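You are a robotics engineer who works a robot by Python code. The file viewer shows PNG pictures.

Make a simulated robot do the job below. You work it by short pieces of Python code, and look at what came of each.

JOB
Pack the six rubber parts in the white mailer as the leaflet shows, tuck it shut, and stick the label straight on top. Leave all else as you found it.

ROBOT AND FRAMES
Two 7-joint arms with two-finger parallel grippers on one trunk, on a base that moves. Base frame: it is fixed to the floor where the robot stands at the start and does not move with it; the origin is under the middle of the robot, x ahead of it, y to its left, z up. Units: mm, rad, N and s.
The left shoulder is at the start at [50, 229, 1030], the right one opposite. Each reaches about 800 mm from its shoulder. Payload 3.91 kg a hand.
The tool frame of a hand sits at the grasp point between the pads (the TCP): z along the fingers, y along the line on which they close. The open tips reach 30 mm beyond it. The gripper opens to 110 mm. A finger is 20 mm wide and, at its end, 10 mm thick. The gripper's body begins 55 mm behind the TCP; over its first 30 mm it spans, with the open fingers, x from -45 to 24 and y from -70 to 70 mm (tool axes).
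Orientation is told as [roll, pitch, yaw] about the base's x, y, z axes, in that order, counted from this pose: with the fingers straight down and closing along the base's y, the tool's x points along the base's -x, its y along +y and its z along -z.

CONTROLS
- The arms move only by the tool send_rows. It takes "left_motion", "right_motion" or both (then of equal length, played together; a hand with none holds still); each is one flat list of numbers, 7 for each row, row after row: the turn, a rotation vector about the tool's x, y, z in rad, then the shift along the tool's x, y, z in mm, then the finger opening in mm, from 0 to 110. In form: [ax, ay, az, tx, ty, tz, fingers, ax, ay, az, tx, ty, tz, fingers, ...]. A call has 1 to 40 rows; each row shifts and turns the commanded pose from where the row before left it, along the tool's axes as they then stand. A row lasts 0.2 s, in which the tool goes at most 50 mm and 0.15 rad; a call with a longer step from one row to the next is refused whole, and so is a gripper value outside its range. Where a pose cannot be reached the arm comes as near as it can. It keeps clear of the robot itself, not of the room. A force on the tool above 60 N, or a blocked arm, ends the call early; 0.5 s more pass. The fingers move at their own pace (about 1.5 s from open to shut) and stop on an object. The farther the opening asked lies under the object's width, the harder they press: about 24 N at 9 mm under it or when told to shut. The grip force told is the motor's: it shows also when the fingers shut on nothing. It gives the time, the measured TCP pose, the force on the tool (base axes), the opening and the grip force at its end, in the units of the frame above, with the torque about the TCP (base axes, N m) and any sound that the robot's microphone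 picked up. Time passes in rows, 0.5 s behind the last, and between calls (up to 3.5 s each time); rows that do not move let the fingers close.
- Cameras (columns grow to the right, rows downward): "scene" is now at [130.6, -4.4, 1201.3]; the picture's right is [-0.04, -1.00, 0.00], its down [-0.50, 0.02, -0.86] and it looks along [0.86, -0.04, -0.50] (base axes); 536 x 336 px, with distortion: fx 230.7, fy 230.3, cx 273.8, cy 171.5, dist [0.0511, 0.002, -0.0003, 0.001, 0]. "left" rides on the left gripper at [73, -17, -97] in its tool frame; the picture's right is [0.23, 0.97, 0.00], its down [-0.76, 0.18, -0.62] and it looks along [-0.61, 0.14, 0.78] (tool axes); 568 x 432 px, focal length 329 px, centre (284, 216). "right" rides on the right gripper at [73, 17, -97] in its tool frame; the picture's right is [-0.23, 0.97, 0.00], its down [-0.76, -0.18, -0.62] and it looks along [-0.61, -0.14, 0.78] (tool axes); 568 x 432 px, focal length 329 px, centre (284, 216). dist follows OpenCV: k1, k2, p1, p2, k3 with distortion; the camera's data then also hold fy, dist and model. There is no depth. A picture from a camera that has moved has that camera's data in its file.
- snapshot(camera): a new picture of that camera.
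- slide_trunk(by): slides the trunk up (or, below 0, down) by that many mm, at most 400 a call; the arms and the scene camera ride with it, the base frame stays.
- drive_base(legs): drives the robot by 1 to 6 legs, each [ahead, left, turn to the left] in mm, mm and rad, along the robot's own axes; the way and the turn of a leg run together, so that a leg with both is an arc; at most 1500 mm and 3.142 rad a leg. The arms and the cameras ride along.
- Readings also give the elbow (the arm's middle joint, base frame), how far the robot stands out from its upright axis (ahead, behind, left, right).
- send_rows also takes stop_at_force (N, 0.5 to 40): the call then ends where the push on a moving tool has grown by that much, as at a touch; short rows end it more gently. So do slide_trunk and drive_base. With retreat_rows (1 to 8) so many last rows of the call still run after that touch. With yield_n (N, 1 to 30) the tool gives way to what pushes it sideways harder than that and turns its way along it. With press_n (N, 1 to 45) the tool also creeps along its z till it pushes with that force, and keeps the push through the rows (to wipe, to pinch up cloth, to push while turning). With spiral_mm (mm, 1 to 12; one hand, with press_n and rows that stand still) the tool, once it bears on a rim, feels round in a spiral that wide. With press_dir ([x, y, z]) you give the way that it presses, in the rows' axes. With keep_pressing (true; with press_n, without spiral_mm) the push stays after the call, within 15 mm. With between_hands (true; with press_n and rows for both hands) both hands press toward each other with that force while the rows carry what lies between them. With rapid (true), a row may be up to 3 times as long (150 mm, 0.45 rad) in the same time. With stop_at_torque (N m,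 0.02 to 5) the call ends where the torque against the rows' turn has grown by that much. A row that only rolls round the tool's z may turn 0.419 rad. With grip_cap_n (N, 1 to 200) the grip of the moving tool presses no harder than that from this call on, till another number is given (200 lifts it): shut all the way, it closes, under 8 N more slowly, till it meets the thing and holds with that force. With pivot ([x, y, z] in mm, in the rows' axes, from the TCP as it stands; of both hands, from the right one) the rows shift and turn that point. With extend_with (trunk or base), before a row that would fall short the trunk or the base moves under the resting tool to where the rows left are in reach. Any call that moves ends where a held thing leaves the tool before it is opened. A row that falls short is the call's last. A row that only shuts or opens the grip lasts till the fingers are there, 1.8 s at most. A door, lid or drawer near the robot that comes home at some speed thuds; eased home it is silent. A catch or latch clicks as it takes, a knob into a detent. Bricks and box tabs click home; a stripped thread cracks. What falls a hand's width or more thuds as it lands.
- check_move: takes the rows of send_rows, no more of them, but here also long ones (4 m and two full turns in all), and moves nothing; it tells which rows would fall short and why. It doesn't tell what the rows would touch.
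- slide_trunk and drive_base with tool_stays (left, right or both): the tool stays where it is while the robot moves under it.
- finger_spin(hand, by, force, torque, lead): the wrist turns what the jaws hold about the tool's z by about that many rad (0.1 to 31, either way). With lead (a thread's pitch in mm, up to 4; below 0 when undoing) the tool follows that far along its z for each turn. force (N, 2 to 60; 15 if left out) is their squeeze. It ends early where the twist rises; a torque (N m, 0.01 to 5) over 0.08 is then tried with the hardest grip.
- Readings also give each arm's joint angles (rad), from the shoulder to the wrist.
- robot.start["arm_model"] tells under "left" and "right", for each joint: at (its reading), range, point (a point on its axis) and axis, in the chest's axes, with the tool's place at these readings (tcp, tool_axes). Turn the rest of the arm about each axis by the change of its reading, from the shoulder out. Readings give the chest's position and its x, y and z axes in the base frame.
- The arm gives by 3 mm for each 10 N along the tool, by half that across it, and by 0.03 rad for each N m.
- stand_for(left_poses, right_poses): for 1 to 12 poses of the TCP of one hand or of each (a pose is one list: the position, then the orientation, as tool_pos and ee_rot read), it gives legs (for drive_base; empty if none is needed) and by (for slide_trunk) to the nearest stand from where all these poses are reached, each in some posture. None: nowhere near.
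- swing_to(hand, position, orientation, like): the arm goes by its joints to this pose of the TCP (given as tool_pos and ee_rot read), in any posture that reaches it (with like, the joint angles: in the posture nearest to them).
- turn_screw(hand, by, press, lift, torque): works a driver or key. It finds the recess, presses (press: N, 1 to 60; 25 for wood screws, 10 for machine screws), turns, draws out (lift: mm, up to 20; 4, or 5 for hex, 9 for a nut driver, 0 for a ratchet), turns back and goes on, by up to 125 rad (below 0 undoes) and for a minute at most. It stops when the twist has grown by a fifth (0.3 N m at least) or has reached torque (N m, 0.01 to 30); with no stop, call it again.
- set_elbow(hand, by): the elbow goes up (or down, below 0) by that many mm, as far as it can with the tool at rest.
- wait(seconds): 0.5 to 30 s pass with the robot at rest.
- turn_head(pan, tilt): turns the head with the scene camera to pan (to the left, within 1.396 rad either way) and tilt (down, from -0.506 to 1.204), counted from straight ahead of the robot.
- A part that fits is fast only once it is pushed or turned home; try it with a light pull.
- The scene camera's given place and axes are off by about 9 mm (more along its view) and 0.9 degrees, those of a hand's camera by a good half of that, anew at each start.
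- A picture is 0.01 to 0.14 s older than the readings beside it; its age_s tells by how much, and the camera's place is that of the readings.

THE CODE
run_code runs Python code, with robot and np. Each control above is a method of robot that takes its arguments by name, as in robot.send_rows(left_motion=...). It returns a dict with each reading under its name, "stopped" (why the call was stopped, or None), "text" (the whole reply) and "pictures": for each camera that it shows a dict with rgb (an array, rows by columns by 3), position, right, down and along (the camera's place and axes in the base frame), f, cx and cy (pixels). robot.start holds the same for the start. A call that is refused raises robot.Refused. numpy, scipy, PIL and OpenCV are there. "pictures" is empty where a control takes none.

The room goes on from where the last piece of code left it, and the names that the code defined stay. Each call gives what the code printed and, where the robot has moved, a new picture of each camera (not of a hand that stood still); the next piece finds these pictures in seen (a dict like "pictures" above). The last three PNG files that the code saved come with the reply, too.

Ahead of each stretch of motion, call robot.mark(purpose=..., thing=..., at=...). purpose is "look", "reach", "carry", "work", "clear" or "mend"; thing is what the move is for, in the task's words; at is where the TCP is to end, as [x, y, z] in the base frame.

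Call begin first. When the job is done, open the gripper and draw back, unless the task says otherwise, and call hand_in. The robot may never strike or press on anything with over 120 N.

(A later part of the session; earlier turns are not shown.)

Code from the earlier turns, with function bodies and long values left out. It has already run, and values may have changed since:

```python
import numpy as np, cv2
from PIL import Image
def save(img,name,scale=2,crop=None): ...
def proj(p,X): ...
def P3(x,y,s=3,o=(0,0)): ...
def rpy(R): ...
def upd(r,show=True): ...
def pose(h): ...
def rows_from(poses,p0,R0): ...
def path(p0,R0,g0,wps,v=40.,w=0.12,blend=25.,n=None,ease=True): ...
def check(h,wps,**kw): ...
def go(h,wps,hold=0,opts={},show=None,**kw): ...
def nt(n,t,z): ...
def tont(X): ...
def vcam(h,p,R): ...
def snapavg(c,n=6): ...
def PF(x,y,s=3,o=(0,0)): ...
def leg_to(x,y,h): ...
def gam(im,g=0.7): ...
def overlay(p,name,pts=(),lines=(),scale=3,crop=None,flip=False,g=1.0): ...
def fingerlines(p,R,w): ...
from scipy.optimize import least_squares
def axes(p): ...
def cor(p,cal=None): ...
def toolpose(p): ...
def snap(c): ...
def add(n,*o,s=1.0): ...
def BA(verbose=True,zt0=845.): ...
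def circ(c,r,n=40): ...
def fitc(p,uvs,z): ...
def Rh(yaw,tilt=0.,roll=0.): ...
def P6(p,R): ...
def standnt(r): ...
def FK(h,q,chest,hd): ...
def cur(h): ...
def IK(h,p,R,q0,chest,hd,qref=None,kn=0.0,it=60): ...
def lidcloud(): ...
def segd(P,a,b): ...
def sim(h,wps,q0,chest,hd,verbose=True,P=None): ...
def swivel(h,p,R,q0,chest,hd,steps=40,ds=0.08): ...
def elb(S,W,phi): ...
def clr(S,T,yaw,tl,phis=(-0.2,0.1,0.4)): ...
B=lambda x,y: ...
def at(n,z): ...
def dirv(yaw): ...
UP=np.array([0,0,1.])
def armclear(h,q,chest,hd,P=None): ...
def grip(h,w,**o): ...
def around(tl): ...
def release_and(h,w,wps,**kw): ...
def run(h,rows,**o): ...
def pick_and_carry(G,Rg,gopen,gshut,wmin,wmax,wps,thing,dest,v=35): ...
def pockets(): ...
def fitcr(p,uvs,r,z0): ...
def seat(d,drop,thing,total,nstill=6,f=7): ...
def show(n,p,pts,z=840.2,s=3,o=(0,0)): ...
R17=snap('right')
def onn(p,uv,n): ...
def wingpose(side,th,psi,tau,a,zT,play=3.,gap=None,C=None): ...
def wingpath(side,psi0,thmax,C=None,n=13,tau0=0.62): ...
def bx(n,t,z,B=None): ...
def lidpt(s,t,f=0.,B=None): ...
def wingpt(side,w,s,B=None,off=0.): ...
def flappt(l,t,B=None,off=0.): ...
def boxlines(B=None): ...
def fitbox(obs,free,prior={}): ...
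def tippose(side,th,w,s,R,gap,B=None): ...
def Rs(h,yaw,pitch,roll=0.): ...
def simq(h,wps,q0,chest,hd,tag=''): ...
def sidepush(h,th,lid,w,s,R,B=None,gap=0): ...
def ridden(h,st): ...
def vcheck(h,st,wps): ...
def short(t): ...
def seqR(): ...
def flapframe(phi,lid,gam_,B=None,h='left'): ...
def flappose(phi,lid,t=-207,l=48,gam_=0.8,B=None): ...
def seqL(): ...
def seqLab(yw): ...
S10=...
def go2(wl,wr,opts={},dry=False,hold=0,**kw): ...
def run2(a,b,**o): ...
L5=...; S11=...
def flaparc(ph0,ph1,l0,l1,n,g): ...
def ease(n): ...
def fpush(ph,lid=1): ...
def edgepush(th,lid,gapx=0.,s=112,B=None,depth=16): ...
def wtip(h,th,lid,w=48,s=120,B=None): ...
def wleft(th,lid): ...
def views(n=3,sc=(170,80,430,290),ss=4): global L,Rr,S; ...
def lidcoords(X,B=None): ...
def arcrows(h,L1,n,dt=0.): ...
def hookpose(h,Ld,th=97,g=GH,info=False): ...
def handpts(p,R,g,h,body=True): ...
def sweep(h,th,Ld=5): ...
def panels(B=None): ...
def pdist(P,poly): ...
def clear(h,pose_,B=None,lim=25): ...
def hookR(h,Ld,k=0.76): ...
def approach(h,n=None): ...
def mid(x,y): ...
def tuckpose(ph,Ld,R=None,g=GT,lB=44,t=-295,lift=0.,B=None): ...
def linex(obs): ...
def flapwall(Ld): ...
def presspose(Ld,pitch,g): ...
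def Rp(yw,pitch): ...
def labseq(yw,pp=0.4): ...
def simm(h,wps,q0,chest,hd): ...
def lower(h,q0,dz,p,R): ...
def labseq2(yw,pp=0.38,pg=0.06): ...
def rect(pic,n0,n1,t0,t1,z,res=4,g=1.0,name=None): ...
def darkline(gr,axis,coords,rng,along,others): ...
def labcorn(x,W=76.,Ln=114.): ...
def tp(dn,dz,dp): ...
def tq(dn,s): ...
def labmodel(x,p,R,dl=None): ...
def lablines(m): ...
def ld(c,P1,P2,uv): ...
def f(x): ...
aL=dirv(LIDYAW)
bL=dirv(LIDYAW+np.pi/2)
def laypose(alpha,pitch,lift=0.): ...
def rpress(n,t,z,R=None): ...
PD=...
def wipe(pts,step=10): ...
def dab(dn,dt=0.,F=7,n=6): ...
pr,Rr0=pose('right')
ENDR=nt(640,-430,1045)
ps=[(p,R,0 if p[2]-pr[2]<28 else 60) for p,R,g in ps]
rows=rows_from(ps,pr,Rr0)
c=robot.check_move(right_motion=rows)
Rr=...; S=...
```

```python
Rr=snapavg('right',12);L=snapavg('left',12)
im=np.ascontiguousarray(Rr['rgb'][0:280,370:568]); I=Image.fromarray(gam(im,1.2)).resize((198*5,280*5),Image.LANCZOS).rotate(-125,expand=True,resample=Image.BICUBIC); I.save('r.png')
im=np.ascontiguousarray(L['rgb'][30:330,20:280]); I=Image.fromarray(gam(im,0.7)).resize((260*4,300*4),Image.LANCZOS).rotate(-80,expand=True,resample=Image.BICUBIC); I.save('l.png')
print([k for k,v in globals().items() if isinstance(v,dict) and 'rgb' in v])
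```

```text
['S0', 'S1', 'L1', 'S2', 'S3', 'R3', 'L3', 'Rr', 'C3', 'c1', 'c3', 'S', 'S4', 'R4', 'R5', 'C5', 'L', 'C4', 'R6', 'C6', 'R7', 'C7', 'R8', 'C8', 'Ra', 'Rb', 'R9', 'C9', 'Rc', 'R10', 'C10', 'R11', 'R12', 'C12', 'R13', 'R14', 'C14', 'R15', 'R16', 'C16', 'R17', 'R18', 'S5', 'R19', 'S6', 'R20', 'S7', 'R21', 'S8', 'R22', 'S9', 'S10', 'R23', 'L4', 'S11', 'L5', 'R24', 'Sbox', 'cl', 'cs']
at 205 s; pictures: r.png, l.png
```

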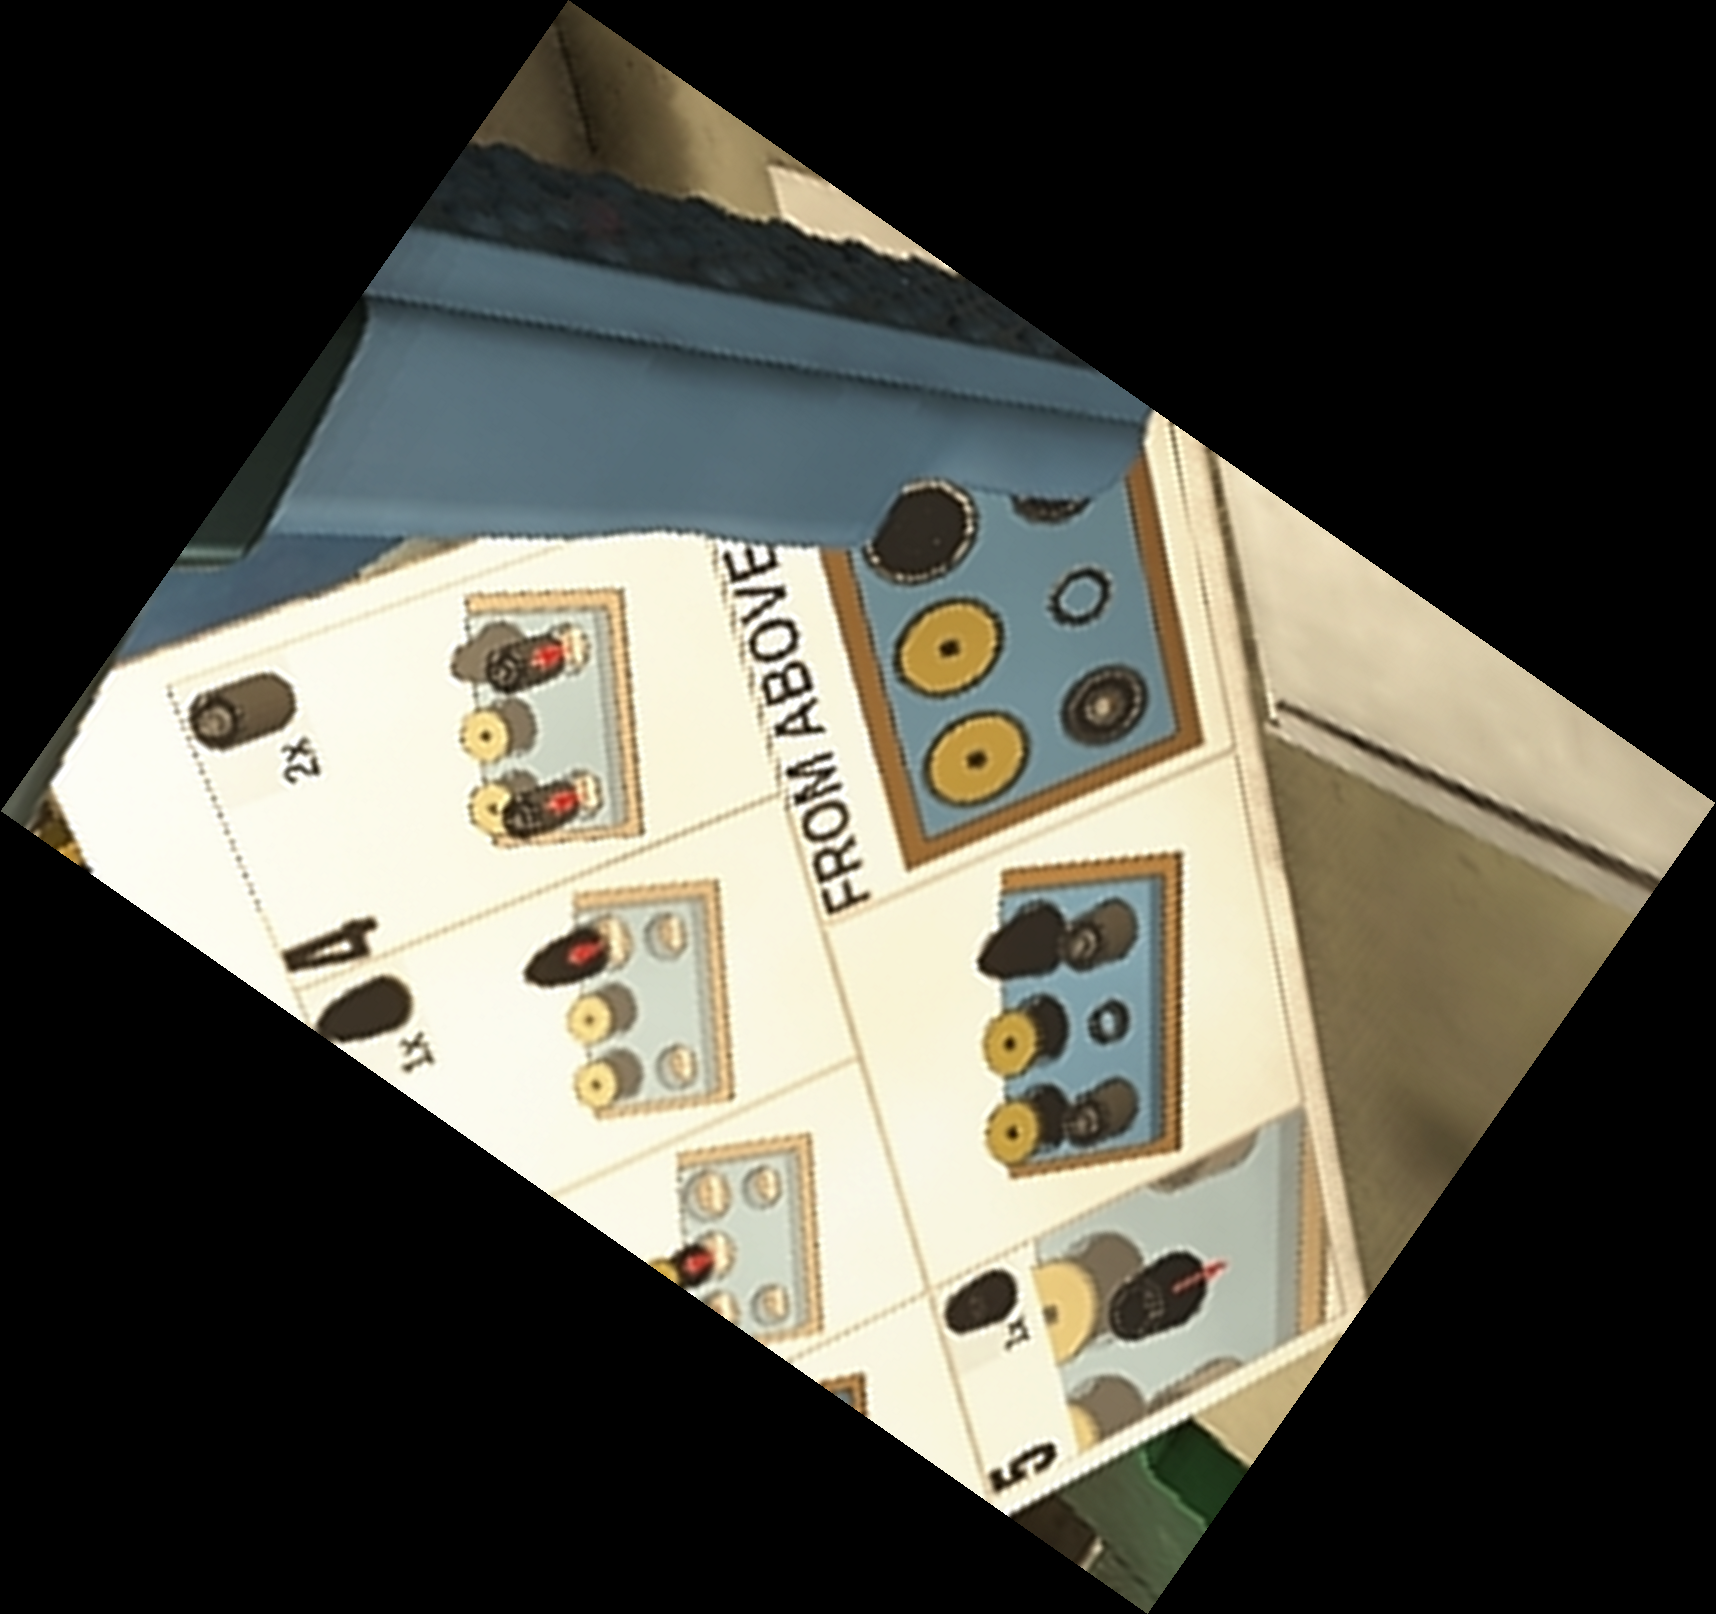

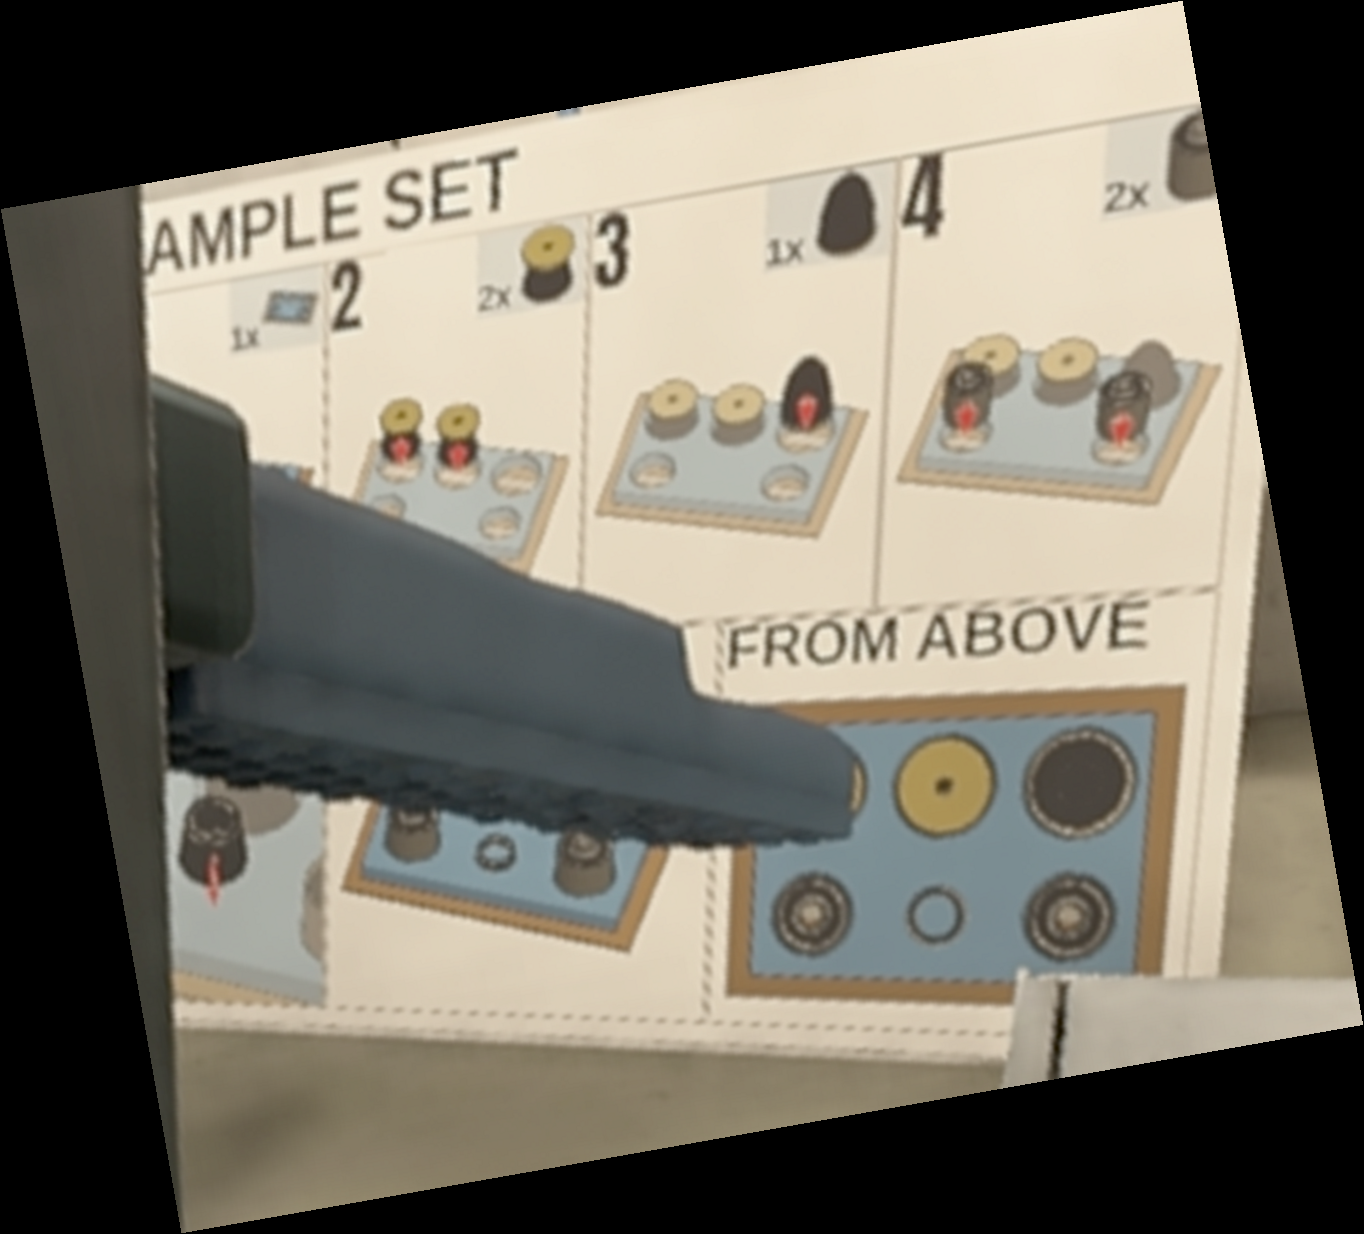

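```python
names=['R16','R17','R18','R19','R20','R21','L4','L5']
tiles=[]
for nm in names:
    p=globals()[nm]; tiles.append(gam(p['rgb'],0.65)); print(nm,p['cam'],tont(p['position']))
Image.fromarray(np.vstack([np.hstack(tiles[:4]),np.hstack(tiles[4:])])).save('all.png')
```

```text
R16 right [ 563.5 -268.3  960.8]
R17 right [ 564.2 -269.   937.8]
R18 right [ 701.9 -554.8 1107.1]
R19 right [ 649.6 -469.8 1064.1]
R20 right [ 637.7 -473.7 1066.5]
R21 right [ 598.5 -429.2 1062.1]
L4 left [ 569.3  -69.3 1237. ]
L5 left [ 732.4 -137.9 1263.3]
at 205 s; pictures: none, as the robot has not moved
```

```python
names=['R14','R15','R16','R17']
tiles=[gam(globals()[nm]['rgb'],0.65) for nm in names]
Image.fromarray(np.vstack([np.hstack(tiles[:2]),np.hstack(tiles[2:])])).save('a1.png')
names=['R18','R22','L4','L5']
tiles=[gam(globals()[nm]['rgb'],0.65) for nm in names]
Image.fromarray(np.vstack([np.hstack(tiles[:2]),np.hstack(tiles[2:])])).save('a2.png')
print('ok')
```

```text
ok
at 205 s; pictures: a1.png, a2.png
```

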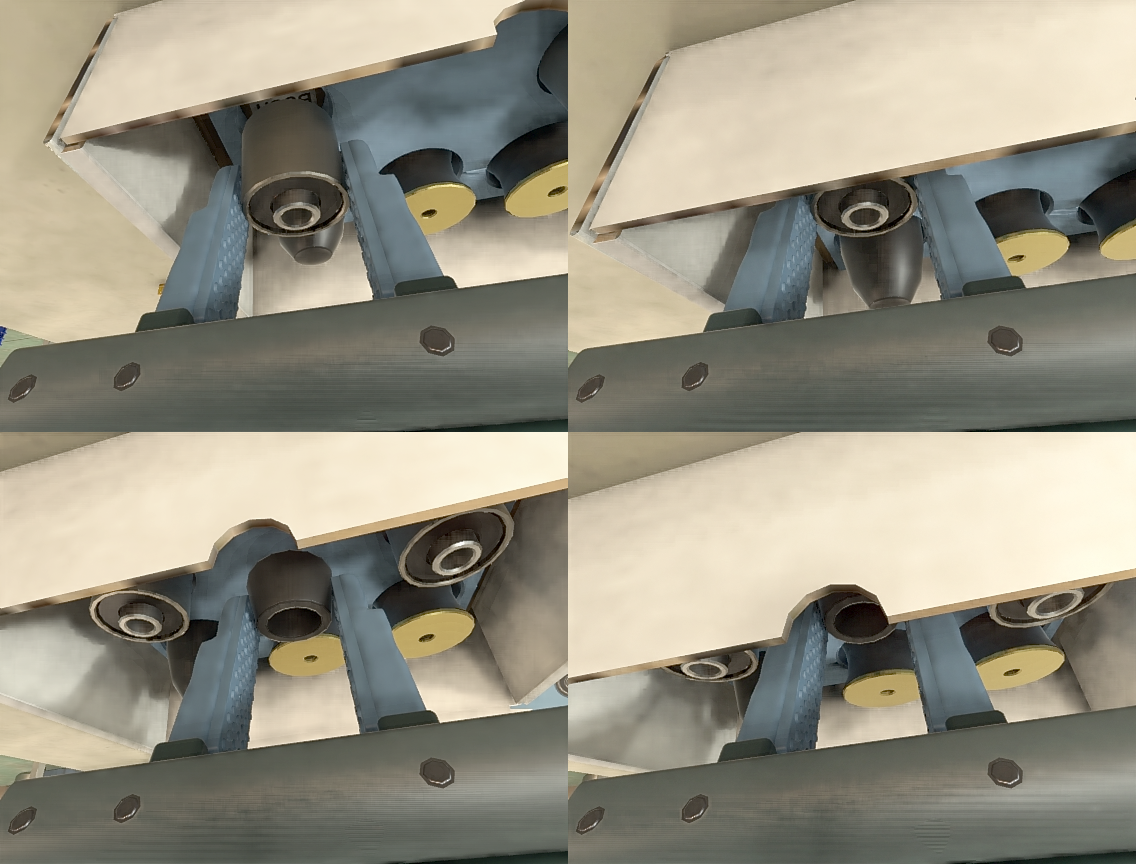

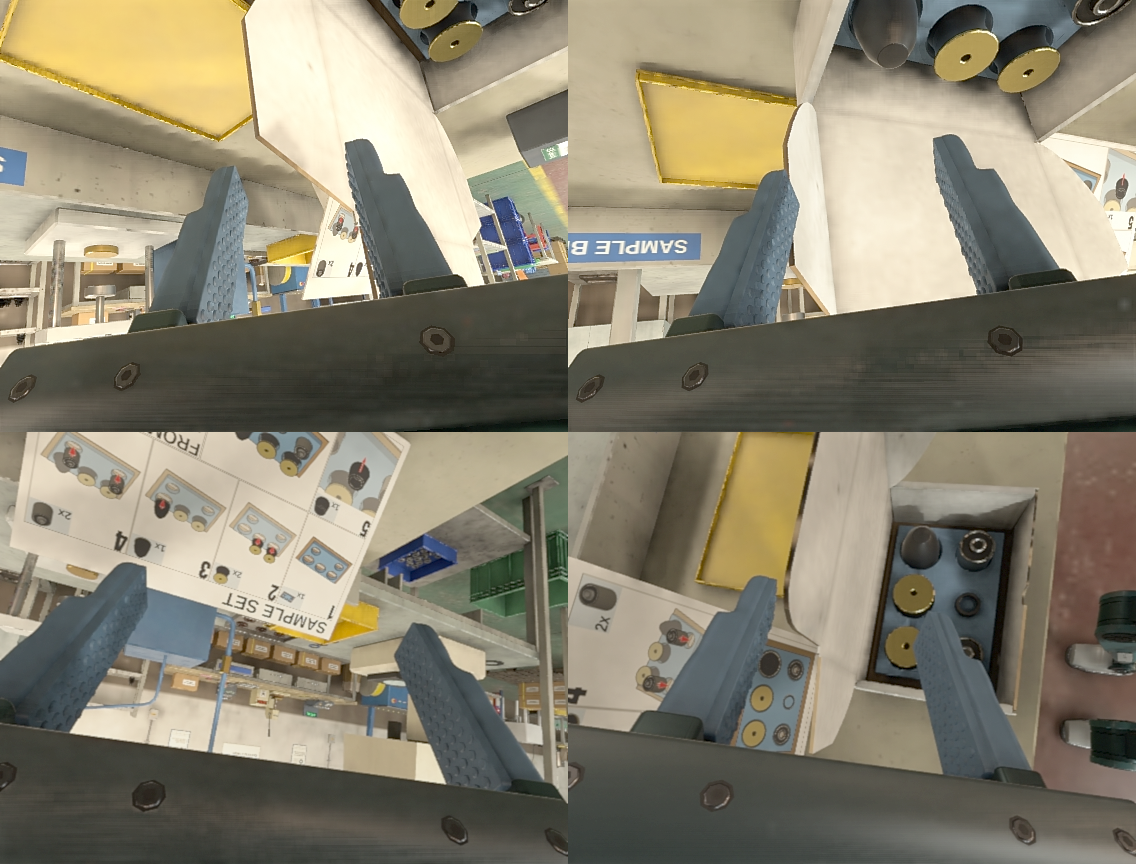

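```python
save(gam(L5['rgb'],0.5),'z1.png',9,(315,85,440,235))
save(gam(S10['rgb'],0.5),'z2.png',12,(250,175,340,230))
save(gam(R17['rgb'],0.5),'z3.png',5,(200,130,400,290))
for nm in['S5','S6','S7','S8','S9','S10','S11']: print(nm,tont(globals()[nm]['position']))
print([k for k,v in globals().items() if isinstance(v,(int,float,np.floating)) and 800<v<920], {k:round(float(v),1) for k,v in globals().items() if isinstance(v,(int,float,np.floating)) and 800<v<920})
```

```text
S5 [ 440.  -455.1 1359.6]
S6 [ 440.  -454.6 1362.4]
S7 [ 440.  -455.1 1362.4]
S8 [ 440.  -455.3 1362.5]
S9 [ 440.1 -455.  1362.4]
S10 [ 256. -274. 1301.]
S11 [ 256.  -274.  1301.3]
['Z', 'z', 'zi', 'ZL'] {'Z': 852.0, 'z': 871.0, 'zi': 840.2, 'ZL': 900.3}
at 205 s; pictures: z1.png, z2.png, z3.png
```

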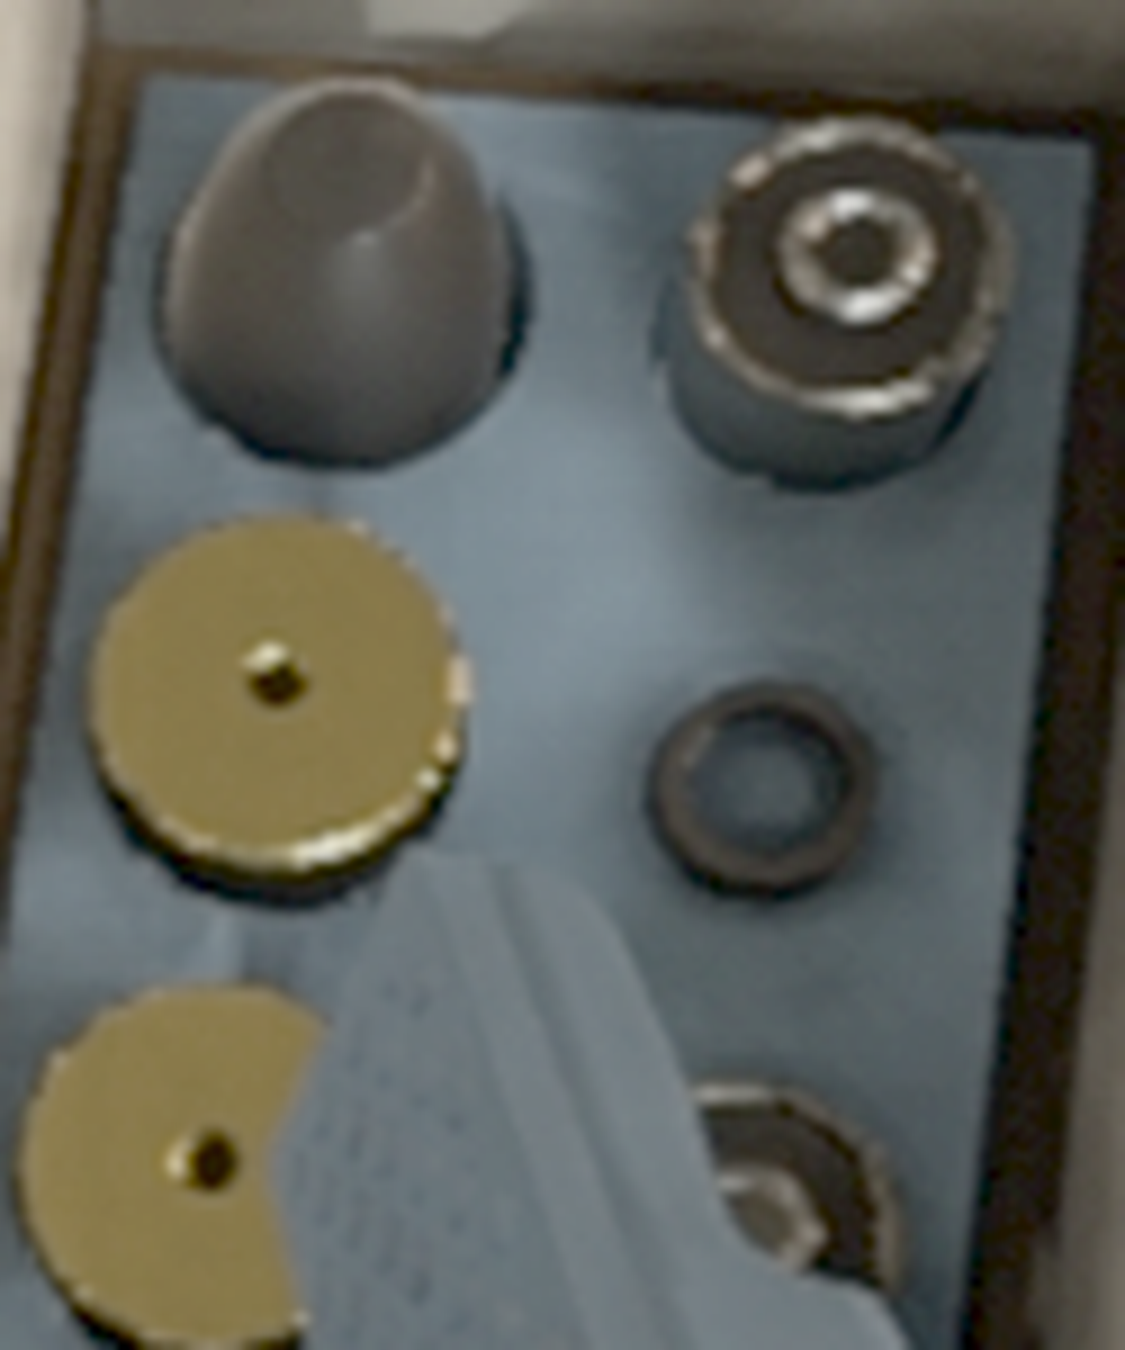

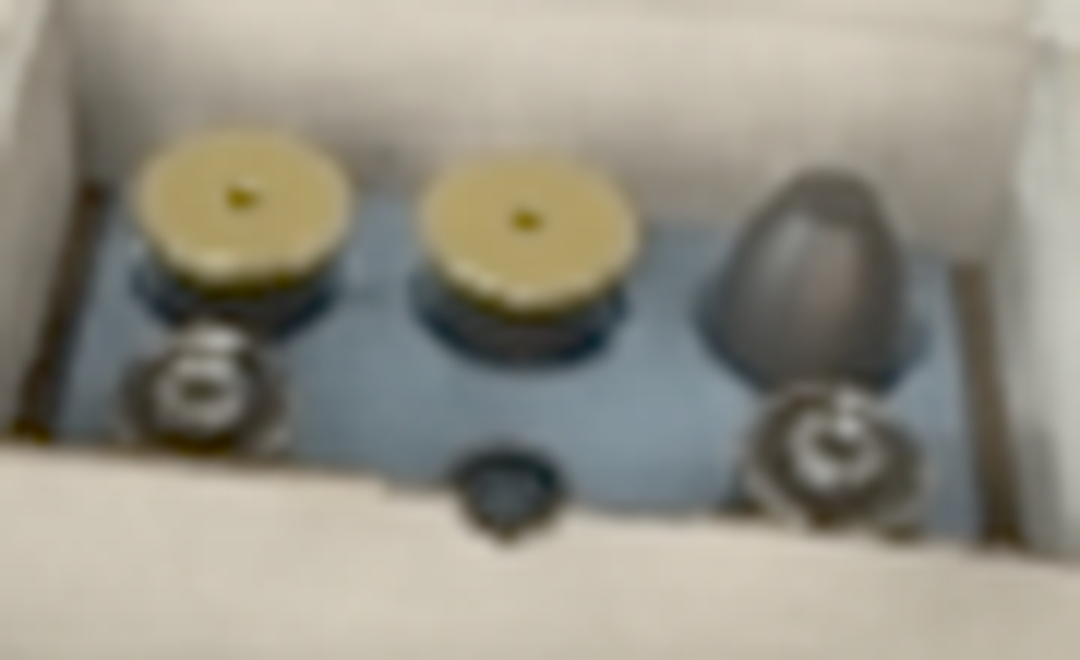

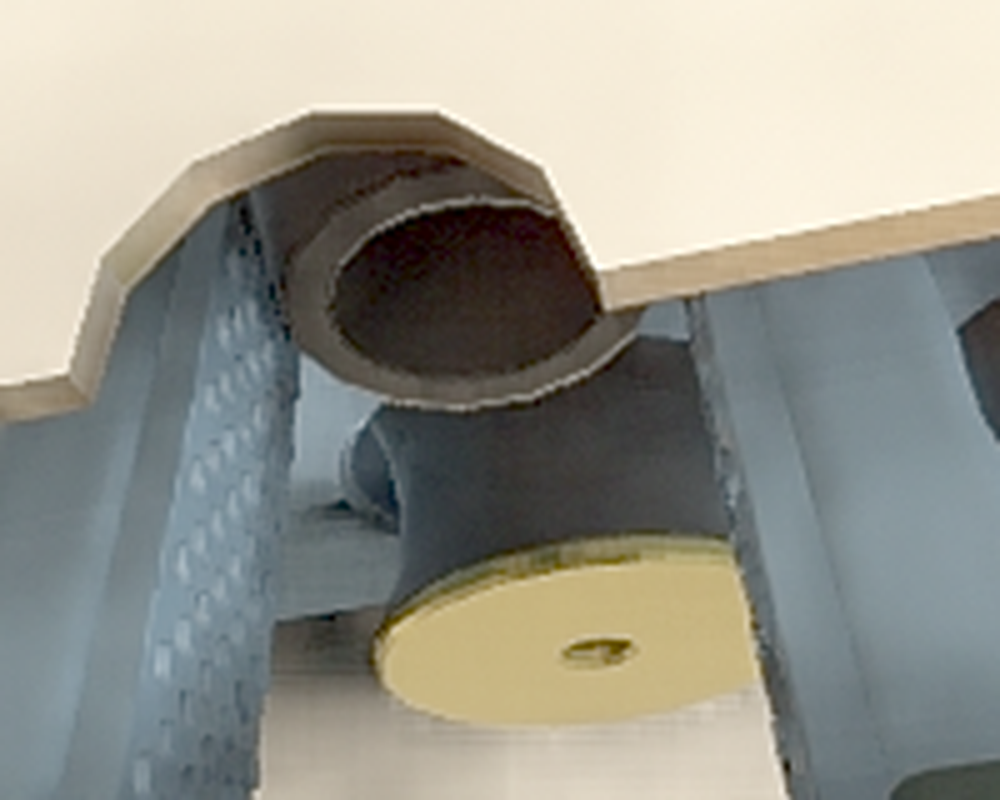

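```python
def tri2(obs):
    s=least_squares(lambda X:np.concatenate([proj(cor(p),X)[0]-np.array(uv) for p,uv in obs]),nt(675,-280,860)); return tont(s.x),np.round(s.fun,1)
print('foot top',tri2([(L5,P3(765,785,9,(315,85))),(S11,P3(510,488,12,(250,175)))]))
print('bush top',tri2([(L5,P3(857,252,9,(315,85))),(S11,P3(835,450,12,(250,175)))]))
print('mount top',tri2([(L5,P3(278,680,9,(315,85))),(S11,P3(525,221,12,(250,175)))]))
Rr=snapavg('right',10);S=snapavg('scene',10)
im,ns,ts=rect(Rr,585,800,-430,-140,899,res=4);gr=im.astype(float).mean(2)
k,o=darkline(gr,1,ts,(-405,-393),range(625,770,10),ns);print('lid right edge',round(np.degrees(k[0]),2))
k,o=darkline(gr,1,ts,(-174,-162),range(695,765,10),ns);print('lid left edge',round(np.degrees(k[0]),2))
g=(im[...,1].astype(float)-im[...,0])>15
cols=np.where((ts<-250)&(ts>-316))[0]; rowsel=(ns>715)&(ns<752)
top=[ns[rowsel][g[rowsel,c]].max() for c in cols];bot=[ns[rowsel][g[rowsel,c]].min() for c in cols]
print('label band',round(-np.degrees(np.polyfit(ts[cols],top,1)[0]),2),round(-np.degrees(np.polyfit(ts[cols],bot,1)[0]),2))
overlay(cor(S),'s.png',lines=[[nt(638,103,823),nt(742,103,823),nt(742,103,893),nt(638,103,893),nt(638,220,893),nt(638,220,823),nt(638,103,823),nt(638,103,893)]],scale=7,crop=(20,80,160,160))
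```

```text
foot top (array([ 678.3, -279.3,  847.3]), array([-0. , -0.3, -0.6,  0.2]))
bush top (array([ 678.7, -347.2,  869. ]), array([-0. , -0.1, -0.3,  0.1]))
mount top (array([ 745.5, -278.8,  866.7]), array([-0., -0., -0.,  0.]))
lid right edge 1.02
lid left edge 1.69
label band 1.53 1.36
at 205 s; pictures: s.png
```

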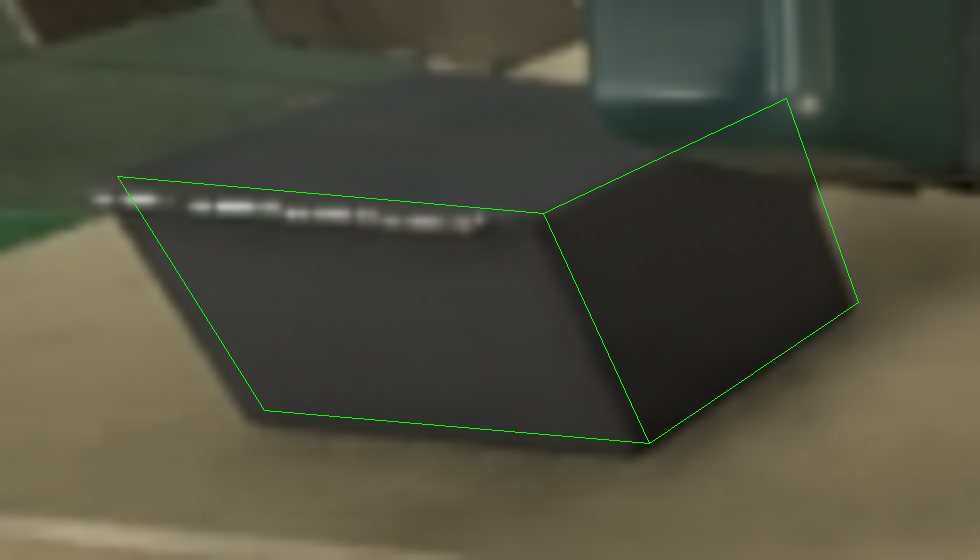

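Request:
hand_in()

```text
Handed in.
```

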